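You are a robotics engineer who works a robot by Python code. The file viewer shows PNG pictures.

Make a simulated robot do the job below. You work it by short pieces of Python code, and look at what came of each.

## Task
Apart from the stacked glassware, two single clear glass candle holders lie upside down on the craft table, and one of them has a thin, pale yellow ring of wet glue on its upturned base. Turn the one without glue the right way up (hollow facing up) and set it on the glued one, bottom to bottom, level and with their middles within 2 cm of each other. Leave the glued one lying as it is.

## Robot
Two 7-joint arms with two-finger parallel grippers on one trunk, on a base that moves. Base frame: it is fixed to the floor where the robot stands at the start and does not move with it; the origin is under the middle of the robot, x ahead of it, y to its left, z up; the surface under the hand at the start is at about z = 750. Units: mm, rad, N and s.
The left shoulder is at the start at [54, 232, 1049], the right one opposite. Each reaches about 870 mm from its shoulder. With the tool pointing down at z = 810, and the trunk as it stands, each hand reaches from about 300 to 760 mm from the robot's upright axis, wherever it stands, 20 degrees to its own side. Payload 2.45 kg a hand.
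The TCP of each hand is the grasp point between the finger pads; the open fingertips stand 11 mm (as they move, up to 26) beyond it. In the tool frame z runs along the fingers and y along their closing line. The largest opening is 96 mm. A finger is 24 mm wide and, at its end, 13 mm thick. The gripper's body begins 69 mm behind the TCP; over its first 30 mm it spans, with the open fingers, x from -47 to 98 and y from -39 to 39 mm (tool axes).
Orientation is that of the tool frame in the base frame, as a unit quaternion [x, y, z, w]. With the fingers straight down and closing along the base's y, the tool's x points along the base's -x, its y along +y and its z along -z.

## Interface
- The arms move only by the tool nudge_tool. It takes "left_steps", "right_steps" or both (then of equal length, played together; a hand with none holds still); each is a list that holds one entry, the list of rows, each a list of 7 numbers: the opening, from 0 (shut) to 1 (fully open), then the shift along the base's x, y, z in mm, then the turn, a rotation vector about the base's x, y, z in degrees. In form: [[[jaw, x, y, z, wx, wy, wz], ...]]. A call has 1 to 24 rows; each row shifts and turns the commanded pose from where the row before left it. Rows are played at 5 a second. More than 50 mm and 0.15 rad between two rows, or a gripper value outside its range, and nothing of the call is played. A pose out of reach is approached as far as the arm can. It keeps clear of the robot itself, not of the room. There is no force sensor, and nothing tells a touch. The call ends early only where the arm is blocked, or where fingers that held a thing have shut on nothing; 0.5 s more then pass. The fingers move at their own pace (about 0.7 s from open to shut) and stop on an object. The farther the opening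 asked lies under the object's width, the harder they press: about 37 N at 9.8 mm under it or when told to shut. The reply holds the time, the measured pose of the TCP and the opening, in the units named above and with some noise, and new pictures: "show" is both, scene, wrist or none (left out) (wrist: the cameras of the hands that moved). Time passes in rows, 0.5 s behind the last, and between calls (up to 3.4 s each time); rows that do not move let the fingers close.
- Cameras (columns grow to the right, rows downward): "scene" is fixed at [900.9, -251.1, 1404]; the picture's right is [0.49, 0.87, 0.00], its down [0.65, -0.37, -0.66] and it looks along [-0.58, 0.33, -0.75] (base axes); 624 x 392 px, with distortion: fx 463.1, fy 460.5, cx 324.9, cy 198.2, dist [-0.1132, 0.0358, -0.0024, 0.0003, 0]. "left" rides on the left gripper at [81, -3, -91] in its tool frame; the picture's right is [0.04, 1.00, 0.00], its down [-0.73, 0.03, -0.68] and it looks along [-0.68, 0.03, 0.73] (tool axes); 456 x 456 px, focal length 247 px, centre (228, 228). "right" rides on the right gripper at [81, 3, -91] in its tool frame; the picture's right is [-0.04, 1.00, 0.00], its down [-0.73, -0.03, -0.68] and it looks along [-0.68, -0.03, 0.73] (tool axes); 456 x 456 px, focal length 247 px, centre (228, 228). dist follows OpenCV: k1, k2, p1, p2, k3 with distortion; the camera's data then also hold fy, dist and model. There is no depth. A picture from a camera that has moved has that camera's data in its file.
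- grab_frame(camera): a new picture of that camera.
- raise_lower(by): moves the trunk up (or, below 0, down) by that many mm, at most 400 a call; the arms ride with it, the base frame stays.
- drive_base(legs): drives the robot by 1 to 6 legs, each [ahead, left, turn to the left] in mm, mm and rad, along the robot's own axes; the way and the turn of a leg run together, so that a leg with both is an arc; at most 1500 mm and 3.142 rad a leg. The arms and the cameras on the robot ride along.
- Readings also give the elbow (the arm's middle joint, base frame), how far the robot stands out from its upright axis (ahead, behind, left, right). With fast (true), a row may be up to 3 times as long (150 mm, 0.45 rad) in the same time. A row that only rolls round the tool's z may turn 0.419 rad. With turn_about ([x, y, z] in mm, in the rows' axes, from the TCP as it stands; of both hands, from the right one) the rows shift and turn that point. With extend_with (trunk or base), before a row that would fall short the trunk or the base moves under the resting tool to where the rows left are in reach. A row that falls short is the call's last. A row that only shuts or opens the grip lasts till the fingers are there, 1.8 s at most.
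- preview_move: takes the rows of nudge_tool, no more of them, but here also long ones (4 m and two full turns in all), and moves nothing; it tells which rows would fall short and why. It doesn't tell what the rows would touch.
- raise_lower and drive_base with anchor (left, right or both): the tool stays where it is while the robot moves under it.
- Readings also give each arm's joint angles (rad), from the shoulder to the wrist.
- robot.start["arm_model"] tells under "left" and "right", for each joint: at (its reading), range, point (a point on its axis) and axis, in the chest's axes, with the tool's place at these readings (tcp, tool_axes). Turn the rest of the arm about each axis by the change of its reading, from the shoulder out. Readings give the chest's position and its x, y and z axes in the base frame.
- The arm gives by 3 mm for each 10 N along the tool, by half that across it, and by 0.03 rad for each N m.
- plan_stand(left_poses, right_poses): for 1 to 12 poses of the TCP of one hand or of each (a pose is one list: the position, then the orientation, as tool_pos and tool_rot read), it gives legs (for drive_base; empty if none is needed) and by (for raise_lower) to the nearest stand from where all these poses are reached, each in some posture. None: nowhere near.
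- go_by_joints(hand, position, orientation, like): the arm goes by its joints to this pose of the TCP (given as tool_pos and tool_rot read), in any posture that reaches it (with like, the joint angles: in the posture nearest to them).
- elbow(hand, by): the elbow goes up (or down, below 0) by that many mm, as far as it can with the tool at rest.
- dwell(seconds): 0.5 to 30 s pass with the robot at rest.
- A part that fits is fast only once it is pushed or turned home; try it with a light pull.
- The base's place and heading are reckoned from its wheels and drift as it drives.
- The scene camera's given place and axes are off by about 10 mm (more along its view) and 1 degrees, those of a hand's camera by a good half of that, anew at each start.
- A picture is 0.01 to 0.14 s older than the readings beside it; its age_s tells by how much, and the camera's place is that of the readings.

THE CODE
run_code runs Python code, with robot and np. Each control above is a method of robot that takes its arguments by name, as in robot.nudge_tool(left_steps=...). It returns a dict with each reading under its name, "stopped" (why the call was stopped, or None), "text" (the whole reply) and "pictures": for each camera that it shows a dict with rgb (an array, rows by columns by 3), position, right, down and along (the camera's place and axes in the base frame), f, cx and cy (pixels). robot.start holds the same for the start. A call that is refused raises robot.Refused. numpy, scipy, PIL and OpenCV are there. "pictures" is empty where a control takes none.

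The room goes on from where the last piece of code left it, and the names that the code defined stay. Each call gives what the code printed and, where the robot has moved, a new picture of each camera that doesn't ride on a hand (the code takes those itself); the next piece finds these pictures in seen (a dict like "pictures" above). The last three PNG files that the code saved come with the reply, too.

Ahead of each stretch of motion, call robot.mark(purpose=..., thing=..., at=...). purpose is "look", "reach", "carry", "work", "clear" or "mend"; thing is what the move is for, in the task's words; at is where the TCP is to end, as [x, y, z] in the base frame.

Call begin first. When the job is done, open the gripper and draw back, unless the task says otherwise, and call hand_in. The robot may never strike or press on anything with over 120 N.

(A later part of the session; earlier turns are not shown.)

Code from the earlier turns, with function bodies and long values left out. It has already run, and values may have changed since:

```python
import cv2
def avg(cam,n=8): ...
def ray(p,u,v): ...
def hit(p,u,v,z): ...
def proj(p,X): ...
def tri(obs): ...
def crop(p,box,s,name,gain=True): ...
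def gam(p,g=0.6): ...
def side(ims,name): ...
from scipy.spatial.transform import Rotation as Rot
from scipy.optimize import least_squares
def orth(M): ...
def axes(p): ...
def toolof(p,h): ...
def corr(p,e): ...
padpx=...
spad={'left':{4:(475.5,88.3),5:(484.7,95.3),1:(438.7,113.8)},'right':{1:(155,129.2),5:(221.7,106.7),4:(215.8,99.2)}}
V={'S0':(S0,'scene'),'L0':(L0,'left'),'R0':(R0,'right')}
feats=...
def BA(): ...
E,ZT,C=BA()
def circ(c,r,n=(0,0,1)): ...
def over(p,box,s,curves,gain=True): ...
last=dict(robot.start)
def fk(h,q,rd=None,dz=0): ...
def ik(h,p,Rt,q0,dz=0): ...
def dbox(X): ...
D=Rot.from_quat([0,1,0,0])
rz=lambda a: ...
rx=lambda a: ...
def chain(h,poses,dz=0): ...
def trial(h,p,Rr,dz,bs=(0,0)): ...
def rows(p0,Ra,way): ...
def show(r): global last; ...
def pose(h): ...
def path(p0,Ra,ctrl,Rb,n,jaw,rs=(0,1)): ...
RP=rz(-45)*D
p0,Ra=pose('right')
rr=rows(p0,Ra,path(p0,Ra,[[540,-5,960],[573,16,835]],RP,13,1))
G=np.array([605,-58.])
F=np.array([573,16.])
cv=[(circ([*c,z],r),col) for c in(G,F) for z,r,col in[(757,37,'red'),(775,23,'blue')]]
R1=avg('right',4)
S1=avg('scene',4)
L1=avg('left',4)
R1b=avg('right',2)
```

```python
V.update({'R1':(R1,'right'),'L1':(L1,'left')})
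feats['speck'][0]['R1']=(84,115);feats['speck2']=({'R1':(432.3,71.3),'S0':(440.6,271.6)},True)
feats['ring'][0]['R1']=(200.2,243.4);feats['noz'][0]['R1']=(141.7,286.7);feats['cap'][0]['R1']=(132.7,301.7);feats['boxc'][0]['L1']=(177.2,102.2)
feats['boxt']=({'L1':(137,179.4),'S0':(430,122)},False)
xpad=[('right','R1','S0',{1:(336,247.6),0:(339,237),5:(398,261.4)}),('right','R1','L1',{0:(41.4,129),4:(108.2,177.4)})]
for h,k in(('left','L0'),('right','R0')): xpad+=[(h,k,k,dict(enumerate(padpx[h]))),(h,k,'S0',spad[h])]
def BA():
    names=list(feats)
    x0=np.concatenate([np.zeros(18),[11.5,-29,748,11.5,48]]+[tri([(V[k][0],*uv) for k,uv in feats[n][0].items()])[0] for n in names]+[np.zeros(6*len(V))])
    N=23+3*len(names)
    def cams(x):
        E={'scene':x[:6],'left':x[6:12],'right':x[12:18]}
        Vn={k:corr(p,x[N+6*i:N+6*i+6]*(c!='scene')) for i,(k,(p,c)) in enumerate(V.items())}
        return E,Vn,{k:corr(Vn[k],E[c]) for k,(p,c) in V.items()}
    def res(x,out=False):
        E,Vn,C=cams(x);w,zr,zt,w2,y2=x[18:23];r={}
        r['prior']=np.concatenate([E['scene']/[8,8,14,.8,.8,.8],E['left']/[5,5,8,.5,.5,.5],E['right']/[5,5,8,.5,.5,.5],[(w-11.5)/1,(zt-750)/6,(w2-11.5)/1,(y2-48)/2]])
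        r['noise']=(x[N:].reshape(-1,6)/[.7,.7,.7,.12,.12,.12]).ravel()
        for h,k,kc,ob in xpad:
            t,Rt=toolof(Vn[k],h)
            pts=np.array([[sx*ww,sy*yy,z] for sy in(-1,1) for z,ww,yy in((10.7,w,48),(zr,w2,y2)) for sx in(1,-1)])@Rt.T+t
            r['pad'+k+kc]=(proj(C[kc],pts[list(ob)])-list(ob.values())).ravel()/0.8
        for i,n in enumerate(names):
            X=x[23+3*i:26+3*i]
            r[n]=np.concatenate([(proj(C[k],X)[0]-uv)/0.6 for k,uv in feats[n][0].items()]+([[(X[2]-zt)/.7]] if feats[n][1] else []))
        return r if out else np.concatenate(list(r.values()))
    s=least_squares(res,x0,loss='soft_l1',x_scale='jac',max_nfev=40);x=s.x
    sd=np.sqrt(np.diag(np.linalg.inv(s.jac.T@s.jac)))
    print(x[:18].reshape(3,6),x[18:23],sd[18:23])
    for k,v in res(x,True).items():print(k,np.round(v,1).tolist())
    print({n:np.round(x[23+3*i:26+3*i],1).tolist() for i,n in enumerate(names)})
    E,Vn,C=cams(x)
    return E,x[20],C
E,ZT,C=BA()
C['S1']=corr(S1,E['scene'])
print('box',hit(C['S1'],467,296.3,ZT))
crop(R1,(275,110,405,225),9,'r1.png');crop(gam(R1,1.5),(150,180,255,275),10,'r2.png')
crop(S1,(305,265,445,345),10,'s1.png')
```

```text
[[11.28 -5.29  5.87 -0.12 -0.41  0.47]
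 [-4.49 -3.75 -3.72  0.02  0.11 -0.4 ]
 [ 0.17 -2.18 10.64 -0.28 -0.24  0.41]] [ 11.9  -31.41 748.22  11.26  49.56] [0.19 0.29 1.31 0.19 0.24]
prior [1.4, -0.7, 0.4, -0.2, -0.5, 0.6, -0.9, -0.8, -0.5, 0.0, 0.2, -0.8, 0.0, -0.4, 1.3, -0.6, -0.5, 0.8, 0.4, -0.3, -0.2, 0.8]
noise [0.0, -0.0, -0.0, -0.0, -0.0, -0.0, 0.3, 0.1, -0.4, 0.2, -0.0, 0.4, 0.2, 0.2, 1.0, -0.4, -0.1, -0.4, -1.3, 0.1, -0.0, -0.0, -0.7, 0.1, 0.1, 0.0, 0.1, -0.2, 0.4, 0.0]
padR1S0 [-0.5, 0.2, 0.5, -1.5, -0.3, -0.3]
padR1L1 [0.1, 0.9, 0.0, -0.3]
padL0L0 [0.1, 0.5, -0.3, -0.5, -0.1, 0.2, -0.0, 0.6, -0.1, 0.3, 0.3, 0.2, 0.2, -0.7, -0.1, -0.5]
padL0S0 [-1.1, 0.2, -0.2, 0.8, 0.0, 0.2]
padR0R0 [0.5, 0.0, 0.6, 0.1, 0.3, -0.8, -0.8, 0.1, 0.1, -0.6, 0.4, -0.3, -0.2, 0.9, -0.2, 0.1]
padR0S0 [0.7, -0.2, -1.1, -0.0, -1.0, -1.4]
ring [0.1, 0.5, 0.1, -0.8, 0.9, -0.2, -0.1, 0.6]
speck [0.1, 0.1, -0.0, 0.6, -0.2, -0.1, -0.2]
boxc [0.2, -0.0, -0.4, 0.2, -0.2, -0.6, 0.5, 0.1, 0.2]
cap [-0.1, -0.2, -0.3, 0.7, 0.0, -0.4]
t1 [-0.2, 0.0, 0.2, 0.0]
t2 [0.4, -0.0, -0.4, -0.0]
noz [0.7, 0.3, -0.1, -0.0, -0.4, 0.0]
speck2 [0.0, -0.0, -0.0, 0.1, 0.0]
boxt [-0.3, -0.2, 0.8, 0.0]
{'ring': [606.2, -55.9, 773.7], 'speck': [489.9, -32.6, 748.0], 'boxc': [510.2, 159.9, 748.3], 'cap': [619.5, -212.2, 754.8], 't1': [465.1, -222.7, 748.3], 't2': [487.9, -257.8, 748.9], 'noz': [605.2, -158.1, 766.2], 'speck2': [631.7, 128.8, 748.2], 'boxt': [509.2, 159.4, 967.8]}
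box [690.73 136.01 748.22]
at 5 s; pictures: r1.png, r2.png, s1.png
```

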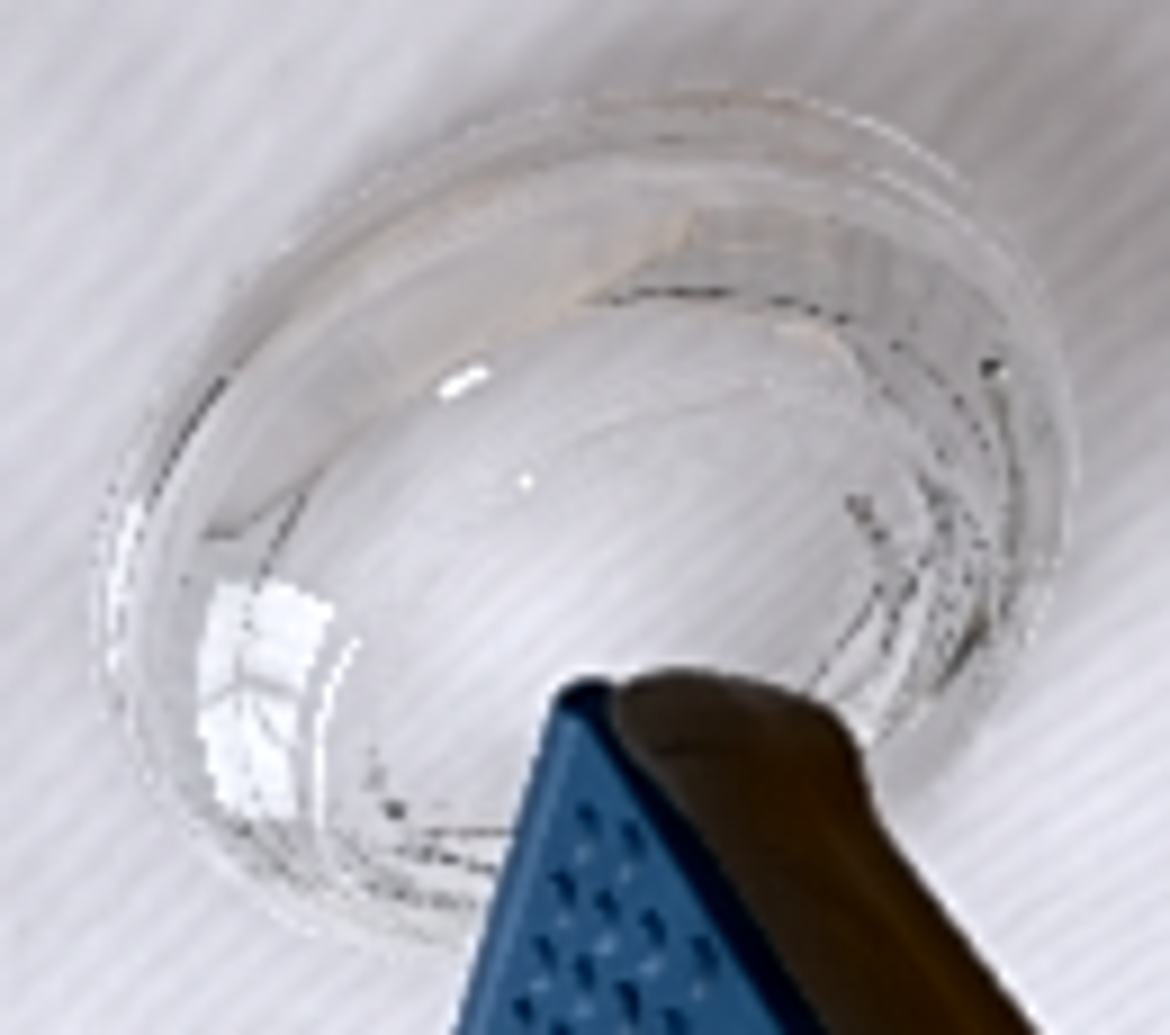

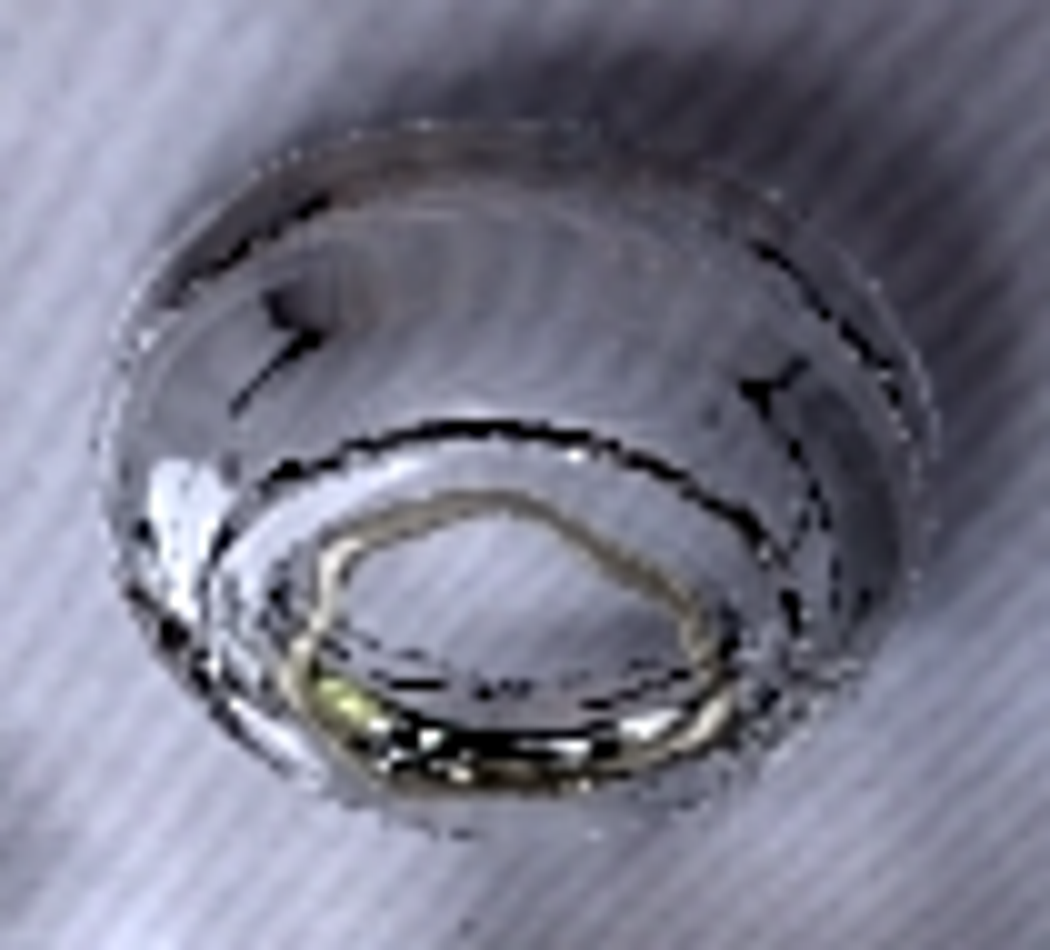

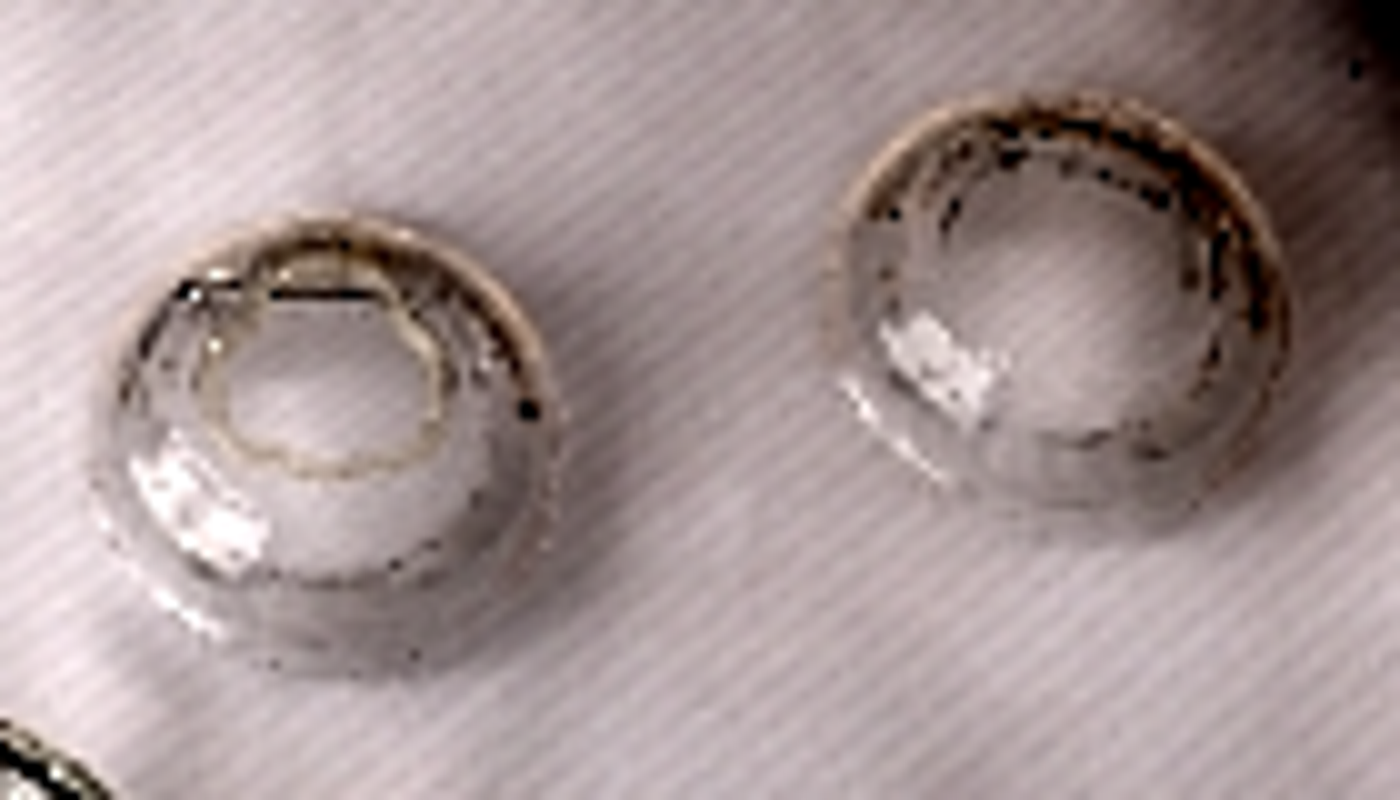

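```python
sil=[('R1','F',np.array([(92,600),(130,430),(240,275),(370,180),(500,118),(680,88),(860,112),(960,185),(1050,320),(1080,470),(1045,630),(960,765),(140,770),(260,890),(400,945)])/9+[275,110]),
('R1','G',np.array([(97,450),(130,330),(270,165),(425,122),(570,122),(770,195),(880,290),(935,430),(905,600),(830,705),(700,800),(580,832),(450,835),(280,775),(165,660),(118,580)])/10+[150,180]),
('S1','G',np.array([(88,440),(125,315),(220,235),(330,210),(450,245),(535,335),(565,450),(545,550),(470,640),(340,675),(200,640),(100,530)])/10+[305,265]),
('S1','F',np.array([(822,300),(850,200),(930,115),(1050,88),(1180,125),(1265,220),(1295,330),(1260,450),(1180,520),(1080,535),(935,490),(840,390)])/10+[305,265])]
hs=np.array([2,7,13,19,24.5])
def sdist(p,pts3,px):
    hull=cv2.convexHull(proj(p,pts3).astype('float32'))
    return np.array([cv2.pointPolygonTest(hull,(float(u),float(v)),True) for u,v in px])
def f(x):
    c={'F':x[:2],'G':x[2:4]};r=[]
    for k,o,px in sil:r.append(sdist(C[k],np.vstack([circ([*c[o],ZT+h],rr_) for h,rr_ in zip(hs,x[4:])]),px))
    return np.r_[np.concatenate(r),(x[4:]-[36,36,34,30,23])*.2]
x0=np.r_[643,55,606,-56,36,36,34,30,23.]
def jac(f,h=0.05): return lambda x:np.stack([(f(x+h*e)-f(x-h*e))/(2*h) for e in np.eye(len(x))],1)
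s=least_squares(f,x0,jac=jac(f));print(s.x,np.round(s.fun,1))
F,G,PR=s.x[:2],s.x[2:4],s.x[4:]
b0=np.array([510,160,748.])
print('F to box',dbox([*F,800]))
for yaw in(-8,20,35,45,60,82):
    Rm=(rz(yaw)*D).as_matrix()
    print(yaw,[round(dbox(np.array(pp)@Rm.T+[*F,768])) for pp in([[x,y,-35] for x in(-14,14) for y in(-72,72)],[[x,y,-80] for x in(-47,30) for y in(-39,39)],[[x,y,-100] for x in(70,115) for y in(-20,20)])])
    chain('right',[([*F,800],rz(yaw)*D),([*F,768],rz(yaw)*D)])
    print(robot.preview_move(right_steps=rows(*pose('right'),[(1,[*F,800],rz(yaw)*D),(1,[*F,768],rz(yaw)*D)]))['text'])
```

```text
[646.03  55.92 606.94 -56.6   37.38  37.2   35.68  32.95  23.  ] [-0.1 -0.6 -0.6  0.1  0.2  0.8  0.1  0.5  0.2 -0.4 -0.1 -0.8 -0.1  0.5
  1.5 -0.3  0.9 -0.3  0.  -0.1  0.2 -0.1 -0.2  0.3  1.3  0.4 -0.3 -1.
 -0.7  0.4 -0.5  0.5 -0.1 -0.2 -0.4 -0.5 -0.3 -0.2 -0.5 -1.  -0.4  0.
  0.2  0.1 -0.1 -0.7 -0.2 -0.2  0.2 -0.  -0.2 -0.7 -0.2  0.2 -0.   0.3
  0.2  0.3  0.6  0. ]
F to box 84.77597156255915
-8 [13, 46, 64]
right [646.03  55.92 800.  ] [ 1.42 -0.34 -1.52  0.18  1.41 -1.35  0.68] err 21.0 elbow [ 341.  -87. 1073.] wrist [ 623.   45. 1010.] box 106
right [646.03  55.92 768.  ] [ 1.38 -0.34 -1.7   0.18  1.56 -1.27  0.68] err 26.9 elbow [ 338.  -89. 1057.] wrist [617.  42. 980.] box 103
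right hand would fall short: row 1, 2 (row 1: the arm is stretched; short by 25.0 mm and 0.157 rad; the last pose is in reach with the trunk moved by -100.0 mm; with extend_with the robot looks for a place from which the rows are in reach)
20 [15, 28, 100]
right [646.03  55.92 800.  ] [ 1.42 -0.34 -1.53  0.18  1.42 -1.35  0.19] err 20.9 elbow [ 341.  -87. 1073.] wrist [ 623.   45. 1010.] box 106
right [646.03  55.92 768.  ] [ 1.38 -0.34 -1.71  0.18  1.57 -1.27  0.19] err 26.8 elbow [ 338.  -89. 1057.] wrist [617.  42. 980.] box 102
right hand would fall short: row 1, 2 (row 1: joint 2 at its end (1 is at the shoulder); short by 26.0 mm and 0.297 rad; the last pose is in reach with the trunk moved by -100.0 mm; with extend_with the robot looks for a place from which the rows are in reach)
35 [22, 24, 118]
right [646.03  55.92 800.  ] [ 1.42 -0.34 -1.54  0.18  1.43 -1.35 -0.07] err 20.9 elbow [ 341.  -87. 1073.] wrist [ 623.   45. 1010.] box 106
right [646.03  55.92 768.  ] [ 1.38 -0.34 -1.72  0.18  1.59 -1.27 -0.07] err 26.8 elbow [ 338.  -89. 1057.] wrist [617.  42. 980.] box 103
right hand would fall short: row 1, 2 (row 1: joint 2 at its end (1 is at the shoulder); short by 25.0 mm and 0.384 rad; the last pose is in reach with the trunk moved by -100.0 mm; with extend_with the robot looks for a place from which the rows are in reach)
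45 [30, 24, 128]
right [646.03  55.92 800.  ] [ 1.42 -0.34 -1.55  0.18  1.43 -1.34 -0.25] err 20.9 elbow [ 341.  -87. 1073.] wrist [ 623.   45. 1010.] box 106
right [646.03  55.92 768.  ] [ 1.38 -0.34 -1.72  0.18  1.59 -1.27 -0.25] err 26.8 elbow [ 338.  -89. 1057.] wrist [617.  42. 980.] box 103
right hand would fall short: row 1, 2 (row 1: the arm is stretched; short by 25.0 mm and 0.401 rad; the last pose is in reach with the trunk moved by -100.0 mm; with extend_with the robot looks for a place from which the rows are in reach)
60 [45, 27, 142]
right [646.03  55.92 800.  ] [ 1.42 -0.34 -1.55  0.18  1.44 -1.34 -0.51] err 20.9 elbow [ 341.  -87. 1073.] wrist [ 623.   45. 1010.] box 106
right [646.03  55.92 768.  ] [ 1.38 -0.34 -1.72  0.18  1.59 -1.27 -0.51] err 26.8 elbow [ 338.  -89. 1057.] wrist [617.  42. 980.] box 103
right hand would fall short: row 1, 2 (row 1: the arm is stretched; short by 24.0 mm and 0.454 rad; the last pose is in reach with the trunk moved by -100.0 mm; with extend_with the robot looks for a place from which the rows are in reach)
82 [70, 38, 155]
right [646.03  55.92 800.  ] [ 1.42 -0.34 -1.56  0.18  1.45 -1.34 -0.89] err 20.9 elbow [ 341.  -87. 1073.] wrist [ 623.   45. 1010.] box 106
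right [646.03  55.92 768.  ] [ 1.38 -0.34 -1.73  0.18  1.59 -1.27 -0.89] err 26.8 elbow [ 338.  -89. 1057.] wrist [617.  42. 980.] box 103
right hand would fall short: row 1, 2 (row 1: the arm is stretched; short by 25.0 mm and 0.576 rad; the last pose is in reach with the trunk moved by -100.0 mm; with extend_with the robot looks for a place from which the rows are in reach)
at 5 s; pictures: scene
```

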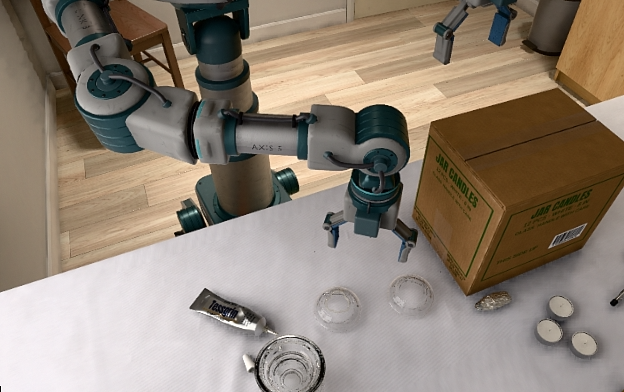

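```python
robot.mark(purpose='reach',thing='candle holder without glue',at=[646,56,810])
show(robot.drive_base(legs=[[40,0,0.17]],anchor='both'))
RP=rz(45)*D
p0,Ra=pose('right')
w=path(p0,Ra,[[600,20,836],[644,50,830],[646,56,810]],RP,11,1,rs=(0,0.85))
def gclear(p,Rr):
    return [round(dbox(np.array(pp)@Rr.as_matrix().T+p)) for pp in([[x,y,-35] for x in(-14,14) for y in(-72,72)],[[x,y,-80] for x in(-47,30) for y in(-39,39)],[[x,y,-100] for x in(70,115) for y in(-20,20)])]
print([gclear(p,Rr) for j,p,Rr in w])
rr=rows(p0,Ra,w);print(np.array(rr))
print(robot.preview_move(right_steps=rows(p0,Ra,w+[(1,[646,56,766],RP)]))['text'])
R2=avg('right',3)
def model(c,z0=None): 
    z0=ZT if z0 is None else z0
    return [(circ([*c,z0+h],r_),col) for h,r_,col in[(2,37.4,'red'),(19,33,'green'),(25,22,'blue')]]
over(corr(R2,E['right']),(0,0,456,456),2,model(F)+model(G),False).save('r2.png')
```

```text
t: 7.5
left_tool_pos: [479.7, 237.6, 1061.4]
left_tool_rot: [0.003, 1.0, -0.001, -0.001]
left_opening: 95.7
left_joint angles: [1.571, 0.623, -1.093, 1.801, 1.614, -2.007, 1.004]
left_elbow: [295.8, 460.9, 1134.4]
right_tool_pos: [571.9, 14.1, 836.4]
right_tool_rot: [0.385, 0.923, 0.0, 0.0]
right_opening: 96.1
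right_joint angles: [1.372, 0.419, -1.466, 1.52, 1.325, -1.552, 2.046]
right_elbow: [442.4, -277.1, 1061.3]
trunk travel left (down, up): [-309.0, 257.0]
robot x, y, heading: [41.7, 4.0, 0.164]
stands out: [587.0, 303.0, 488.0, 413.0]
chest position: [58.4, 8.0, 1140.3]
chest axes: [[0.9836, 0.1651, -0.0728], [-0.1655, 0.9862, -0.0005], [0.0717, 0.0126, 0.9973]]
[[66, 85, 57], [59, 83, 68], [53, 81, 80], [48, 80, 96], [40, 67, 105], [33, 52, 113], [31, 40, 120], [32, 32, 128], [34, 28, 132], [31, 25, 130], [30, 24, 128]]
[[[ 1.    4.96  1.24 -0.12  0.    0.    6.06]
  [ 1.    7.1   2.33 -0.36  0.    0.    8.22]
  [ 1.    8.92  3.64 -0.76  0.    0.    9.9 ]
  [ 1.   10.15  4.88 -1.32  0.    0.   11.09]
  [ 1.   10.56  5.77 -2.01  0.    0.   11.81]
  [ 1.   10.03  6.1  -2.76  0.    0.   12.05]
  [ 1.    8.61  5.78 -3.47  0.    0.   11.81]
  [ 1.    6.55  4.89 -4.02  0.    0.   11.09]
  [ 1.    4.27  3.66 -4.25  0.    0.    8.25]
  [ 1.    2.2   2.35 -4.04  0.    0.    0.  ]
  [ 1.    0.74  1.25 -3.29  0.    0.    0.  ]]]
every row is in reach
at 7 s; pictures: scene, r2.png
```

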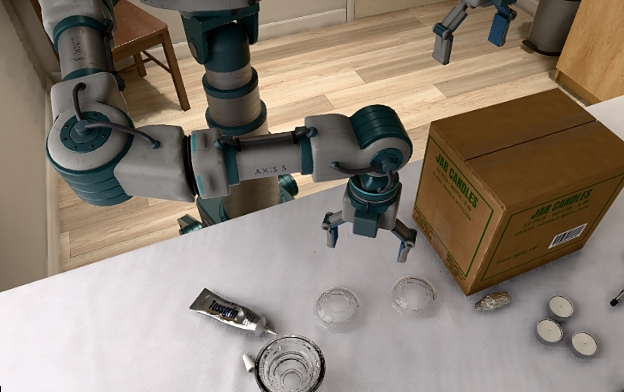

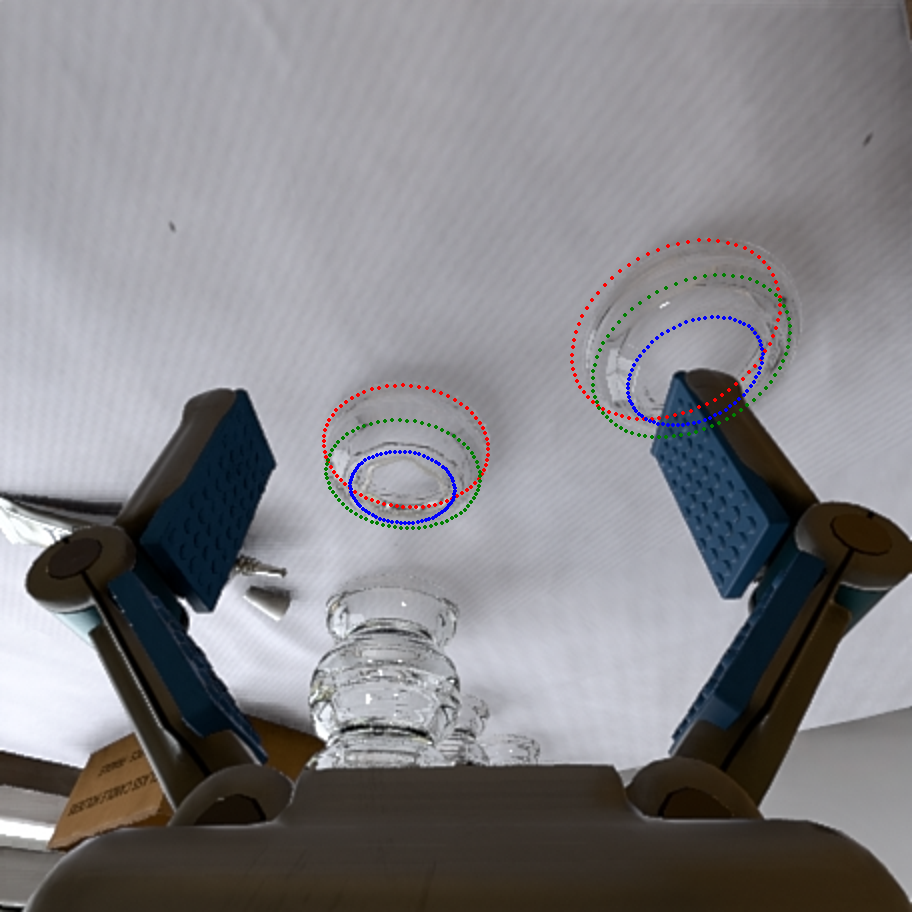

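```python
S2=avg('scene',3)
def shift(A,B,box):
    a=A['rgb'][box[1]:box[3],box[0]:box[2]].mean(2).astype('float32');m=12
    b=B['rgb'][box[1]-m:box[3]+m,box[0]-m:box[2]+m].mean(2).astype('float32')
    a=cv2.resize(a,None,fx=4,fy=4,interpolation=cv2.INTER_CUBIC);b=cv2.resize(b,None,fx=4,fy=4,interpolation=cv2.INTER_CUBIC)
    _,mx,_,l=cv2.minMaxLoc(cv2.matchTemplate(b,a,cv2.TM_CCOEFF_NORMED));return np.array(l)/4-m,mx
d,mx=shift(S1,S2,(385,270,437,320));print(d,mx)
F=F+(hit(C['S1'],411+d[0],296+d[1],762)-hit(C['S1'],411,296,762))[:2];print(F)
assert np.linalg.norm(F-[646,56])<10
RP=rz(55)*D
w=path(p0,Ra,[[600,20,836],[F[0]-2,F[1]-8,830],[F[0],F[1]-2,808]],RP,16,1,rs=(0,0.95))
print([gclear(p,Rr) for j,p,Rr in w])
robot.mark(purpose='reach',thing='candle holder without glue',at=[float(F[0]),float(F[1]-2),808])
show(robot.nudge_tool(right_steps=rows(p0,Ra,w)))
R3=avg('right',4);S3=avg('scene',3);L3=avg('left',3)
over(corr(R3,E['right']),(0,0,456,456),3,model(F),False).save('r3.png')
crop(L3,(0,80,256,380),4,'l3.png',False)
```

```text
[3.  1.5] 0.9423416256904602
[650.6   58.38]
[[67, 86, 55], [63, 85, 61], [59, 83, 68], [54, 82, 77], [50, 80, 86], [47, 79, 97], [41, 69, 103], [36, 59, 108], [32, 49, 113], [30, 41, 118], [30, 34, 123], [31, 30, 128], [34, 27, 132], [37, 26, 136], [39, 25, 138], [38, 24, 137]]
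t: 11.1
left_tool_pos: [479.8, 238.1, 1061.2]
left_tool_rot: [0.003, 1.0, -0.002, -0.001]
left_opening: 95.7
left_joint angles: [1.571, 0.623, -1.093, 1.801, 1.616, -2.007, 1.004]
left_elbow: [295.8, 460.9, 1134.4]
right_tool_pos: [651.6, 57.1, 806.4]
right_tool_rot: [-0.463, 0.886, 0.0, -0.002]
right_opening: 96.1
right_joint angles: [1.405, 0.154, -1.525, 0.951, 1.375, -1.442, 0.009]
right_elbow: [445.8, -186.9, 1062.1]
right joints allow a turn about the tool's z of: [2.967, -2.967]
trunk travel left (down, up): [-309.0, 257.0]
robot x, y, heading: [41.5, 4.0, 0.164]
stands out: [666.0, 303.0, 489.0, 324.0]
chest position: [58.6, 8.5, 1140.3]
chest axes: [[0.9836, 0.1647, -0.0732], [-0.1652, 0.9863, -0.0009], [0.0721, 0.013, 0.9973]]
at 11 s; pictures: scene, r3.png, l3.png
```

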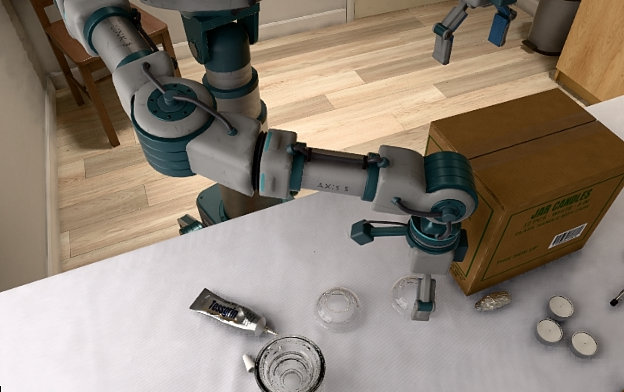

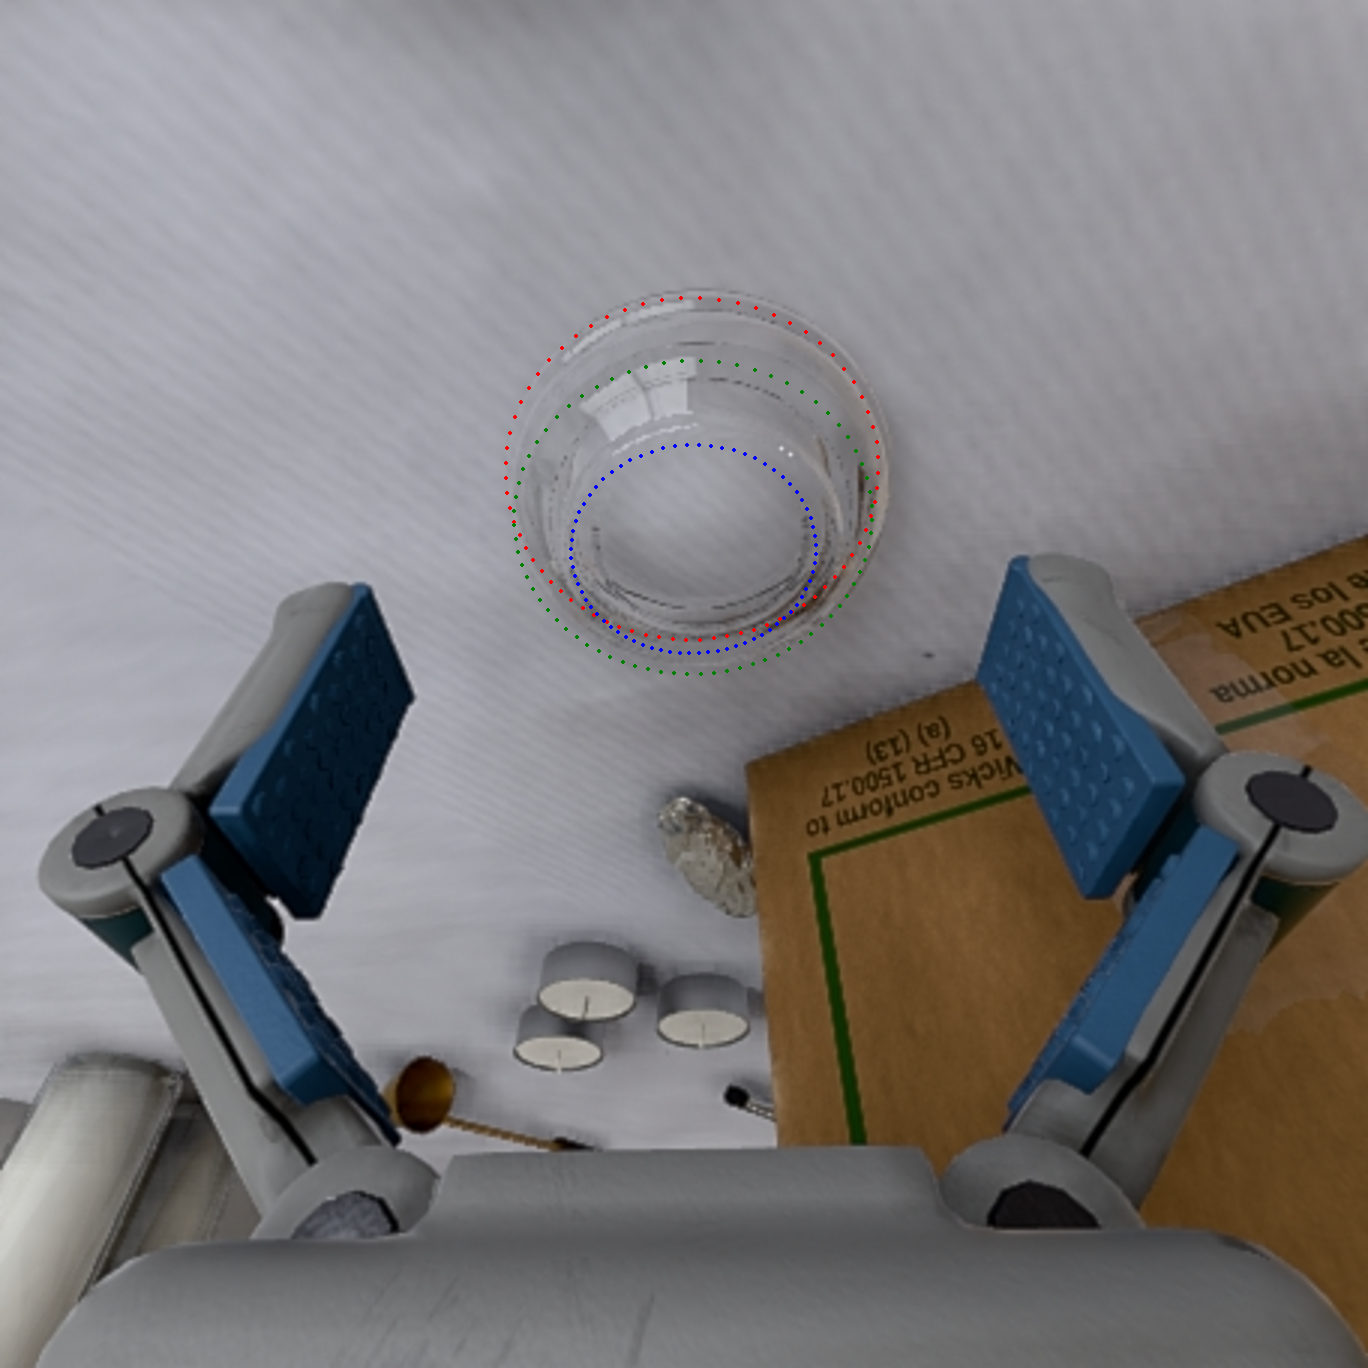

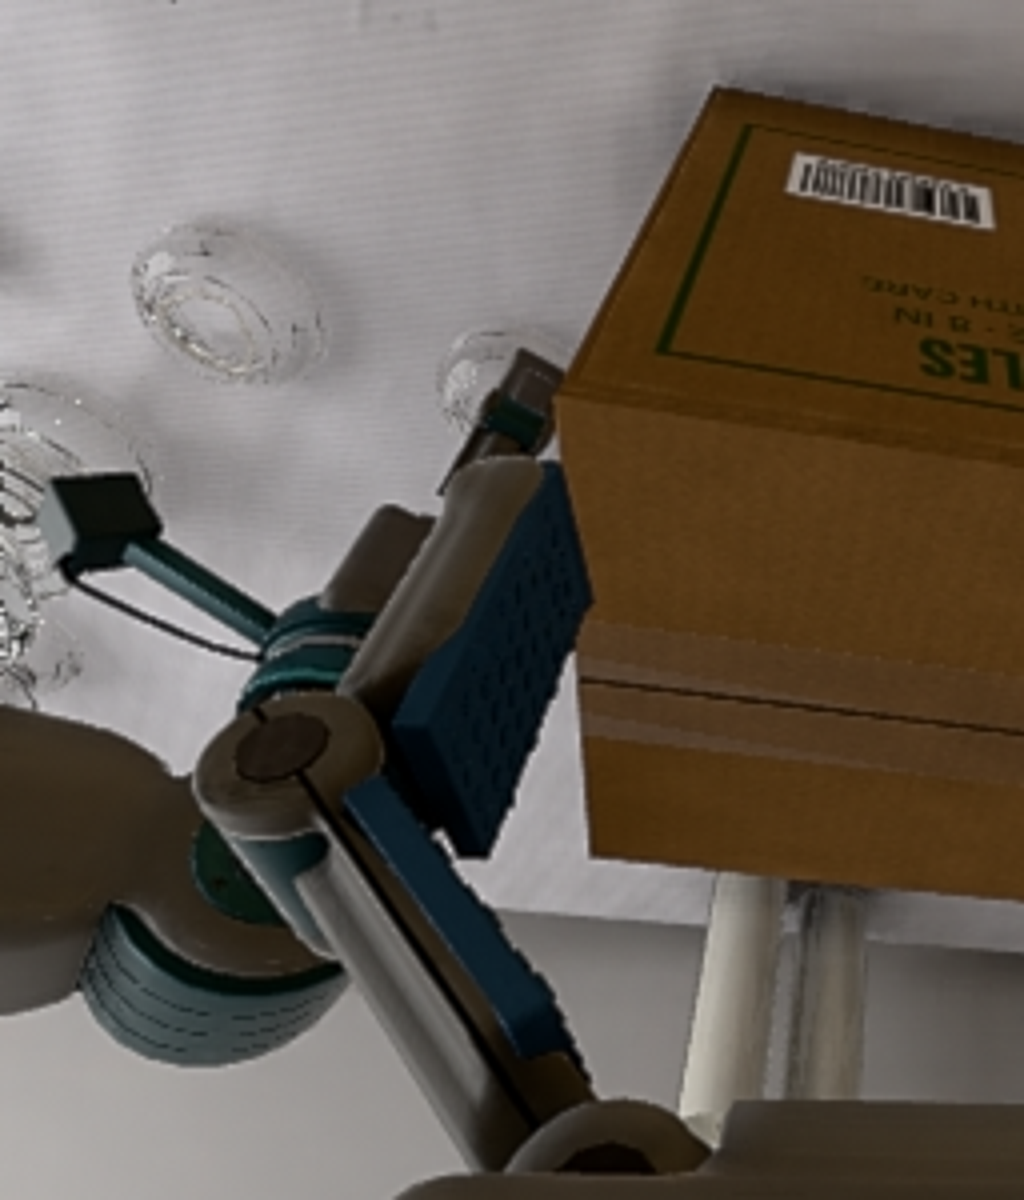

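```python
c3=corr(R3,E['right']);t3,Rt3=toolof(R3,'right');print(t3)
def tool_hit(c,t,Rt,u,v,ax,val):
    o=Rt.T@(c['position']-t);d=Rt.T@ray(c,u,v);return o+d*(val-o[ax])/d[ax]
for xx in(12,14):
    print([tool_hit(c3,t3,Rt3,u/3,v/3,0,xx) for u,v in[(111,838),(1292,803),(345,1232),(1043,1220)]])
print('speck2',hit(c3,929/3,655/3,ZT),'boxcorner',hit(c3,746/3,765/3,ZT))
crop(R3,(155,85,310,235),7,'r3.png')
```

```text
[651.34  57.97 804.84]
[array([ 12.  , -61.93, -34.71]), array([ 12.  ,  61.52, -34.71]), array([ 12.  , -24.66, -69.6 ]), array([ 12.  ,  24.42, -69.4 ])]
[array([ 14.  , -59.89, -36.19]), array([ 14.  ,  59.65, -36.19]), array([ 14.  , -23.8 , -69.98]), array([ 14.  ,  23.73, -69.78])]
speck2 [631.06 129.09 748.22] boxcorner [689.88 135.4  748.22]
at 11 s; pictures: r3.png
```

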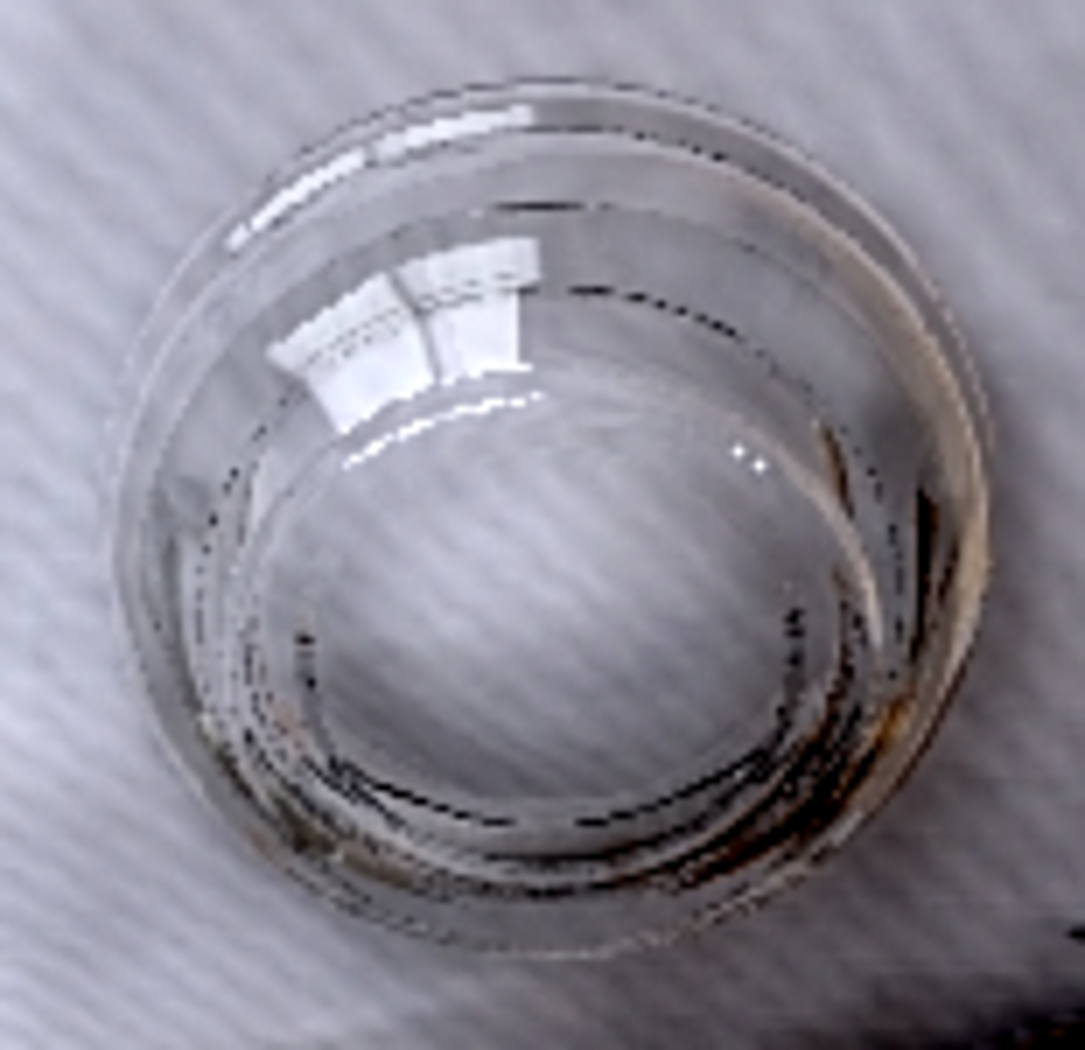

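```python
px3=np.array([(110,520),(135,350),(230,215),(380,108),(560,76),(730,118),(860,210),(955,350),(992,520),(950,700),(840,845),(700,925),(550,955),(380,925),(250,845),(150,700)])/7+[155,85]
C['R3']=c3;sil.append(('R3','F2',px3))
def f(x):
    c={'F':x[:2],'G':x[2:4],'F2':x[9:11]};r=[]
    for k,o,px in sil:r.append(sdist(C[k],np.vstack([circ([*c[o],ZT+h],rr_) for h,rr_ in zip(hs,x[4:9])]),px))
    return np.r_[np.concatenate(r),(x[4:9]-[36,36,34,30,23])*.2]
s=least_squares(f,np.r_[646,56,G,PR,F],jac=jac(f));print(s.x,np.round(s.fun[-21:],1))
F=s.x[9:11];PR=s.x[4:9]
p0=(t3+pose('right')[0])/2
assert np.linalg.norm(F-p0[:2])<6
tg=[float(F[0]),float(F[1]),769.3]
robot.mark(purpose='reach',thing='candle holder without glue',at=tg)
show(robot.nudge_tool(right_steps=rows(p0,RP,path(p0,RP,[[*F,790],tg],RP,5,1))))
R4=avg('right',3);print(toolof(R4,'right')[0])
over(corr(R4,E['right']),(0,0,456,456),2,model(F),False).save('r4.png')
```

```text
[645.99  56.04 606.93 -56.64  37.19  36.94  35.57  32.39  23.   648.5
  57.87] [ 0.9 -0.2  0.6 -0.4 -0.3  0.7  1.3  0.8 -0.2  0.2  0.5  0.9  0.5  0.6
  0.5  1.3  0.2  0.2  0.3  0.5  0. ]
t: 13.1
left_tool_pos: [479.7, 238.1, 1061.2]
left_tool_rot: [0.003, 1.0, -0.002, -0.001]
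left_opening: 95.7
left_joint angles: [1.571, 0.623, -1.091, 1.801, 1.616, -2.009, 1.005]
left_elbow: [295.8, 460.9, 1134.4]
right_tool_pos: [647.0, 58.1, 772.5]
right_tool_rot: [-0.463, 0.886, 0.001, -0.001]
right_opening: 96.1
right_joint angles: [1.37, 0.138, -1.573, 0.922, 1.377, -1.379, 0.005]
right_elbow: [442.0, -183.6, 1046.6]
right joints allow a turn about the tool's z of: [2.967, -2.967]
trunk travel left (down, up): [-309.0, 257.0]
robot x, y, heading: [41.5, 4.0, 0.164]
stands out: [662.0, 303.0, 489.0, 317.0]
chest position: [59.9, 9.0, 1140.5]
chest axes: [[0.9836, 0.1647, -0.0736], [-0.1653, 0.9863, -0.001], [0.0724, 0.0131, 0.9973]]
[646.09  58.1  773.48]
at 13 s; pictures: scene, r4.png
```

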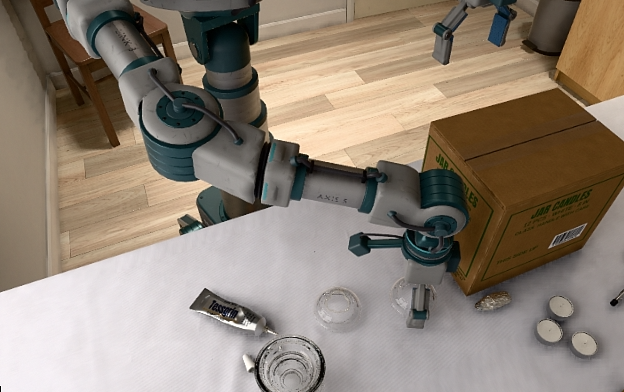

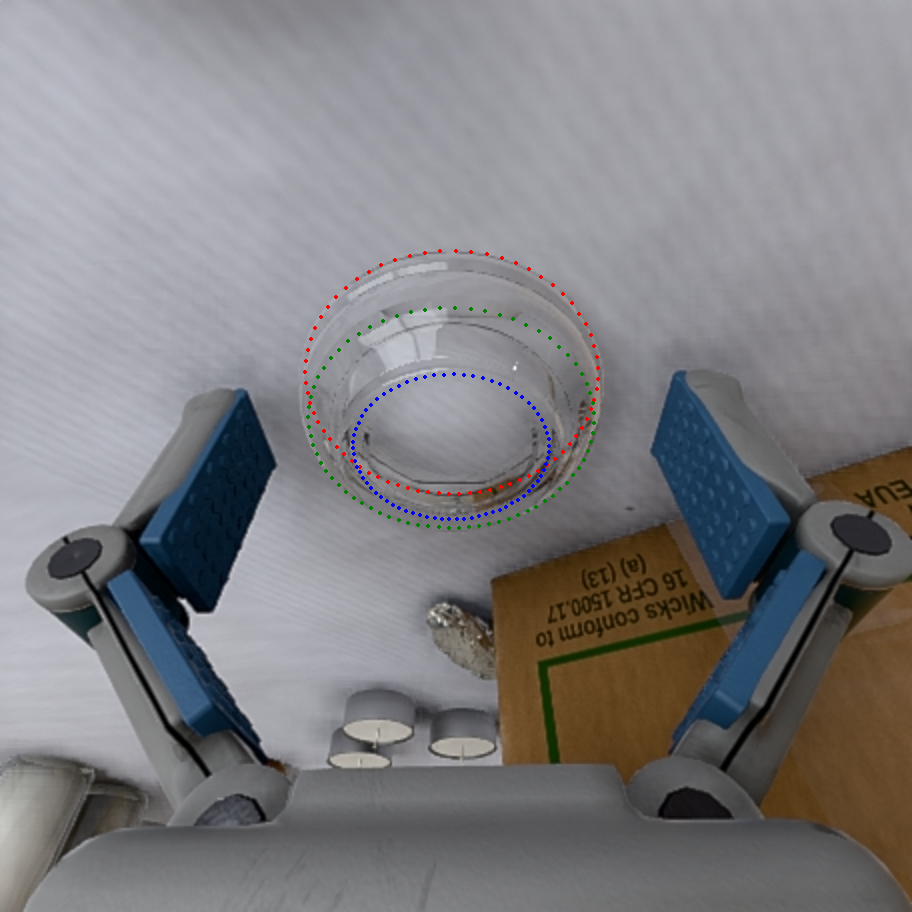

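```python
show(robot.nudge_tool(right_steps=[[[1,1.5,0,-3,0,0,0],[0.68,0,0,0,0,0,0]]]))
R5=avg('right',3);print(toolof(R5,'right')[0])
over(corr(R5,E['right']),(60,80,400,340),3,model(F),False).save('r5.png')
S5=avg('scene',3);crop(S5,(360,250,470,345),8,'s5.png',False)
```

```text
t: 14.0
left_tool_pos: [479.8, 238.8, 1061.7]
left_tool_rot: [0.003, 1.0, -0.002, -0.001]
left_opening: 95.7
left_joint angles: [1.571, 0.623, -1.091, 1.801, 1.616, -2.009, 1.004]
left_elbow: [295.8, 460.9, 1134.4]
right_tool_pos: [646.1, 59.7, 768.7]
right_tool_rot: [-0.463, 0.886, 0.0, -0.002]
right_opening: 76.0
right_joint angles: [1.365, 0.131, -1.573, 0.904, 1.375, -1.374, -0.002]
right_elbow: [439.6, -180.3, 1046.3]
right joints allow a turn about the tool's z of: [2.967, -2.967]
trunk travel left (down, up): [-309.0, 257.0]
robot x, y, heading: [41.5, 4.0, 0.164]
stands out: [662.0, 303.0, 489.0, 315.0]
chest position: [59.9, 9.1, 1140.6]
chest axes: [[0.9836, 0.1647, -0.0736], [-0.1652, 0.9863, -0.001], [0.0724, 0.0132, 0.9973]]
[647.42  58.39 768.93]
at 14 s; pictures: scene, r5.png, s5.png
```

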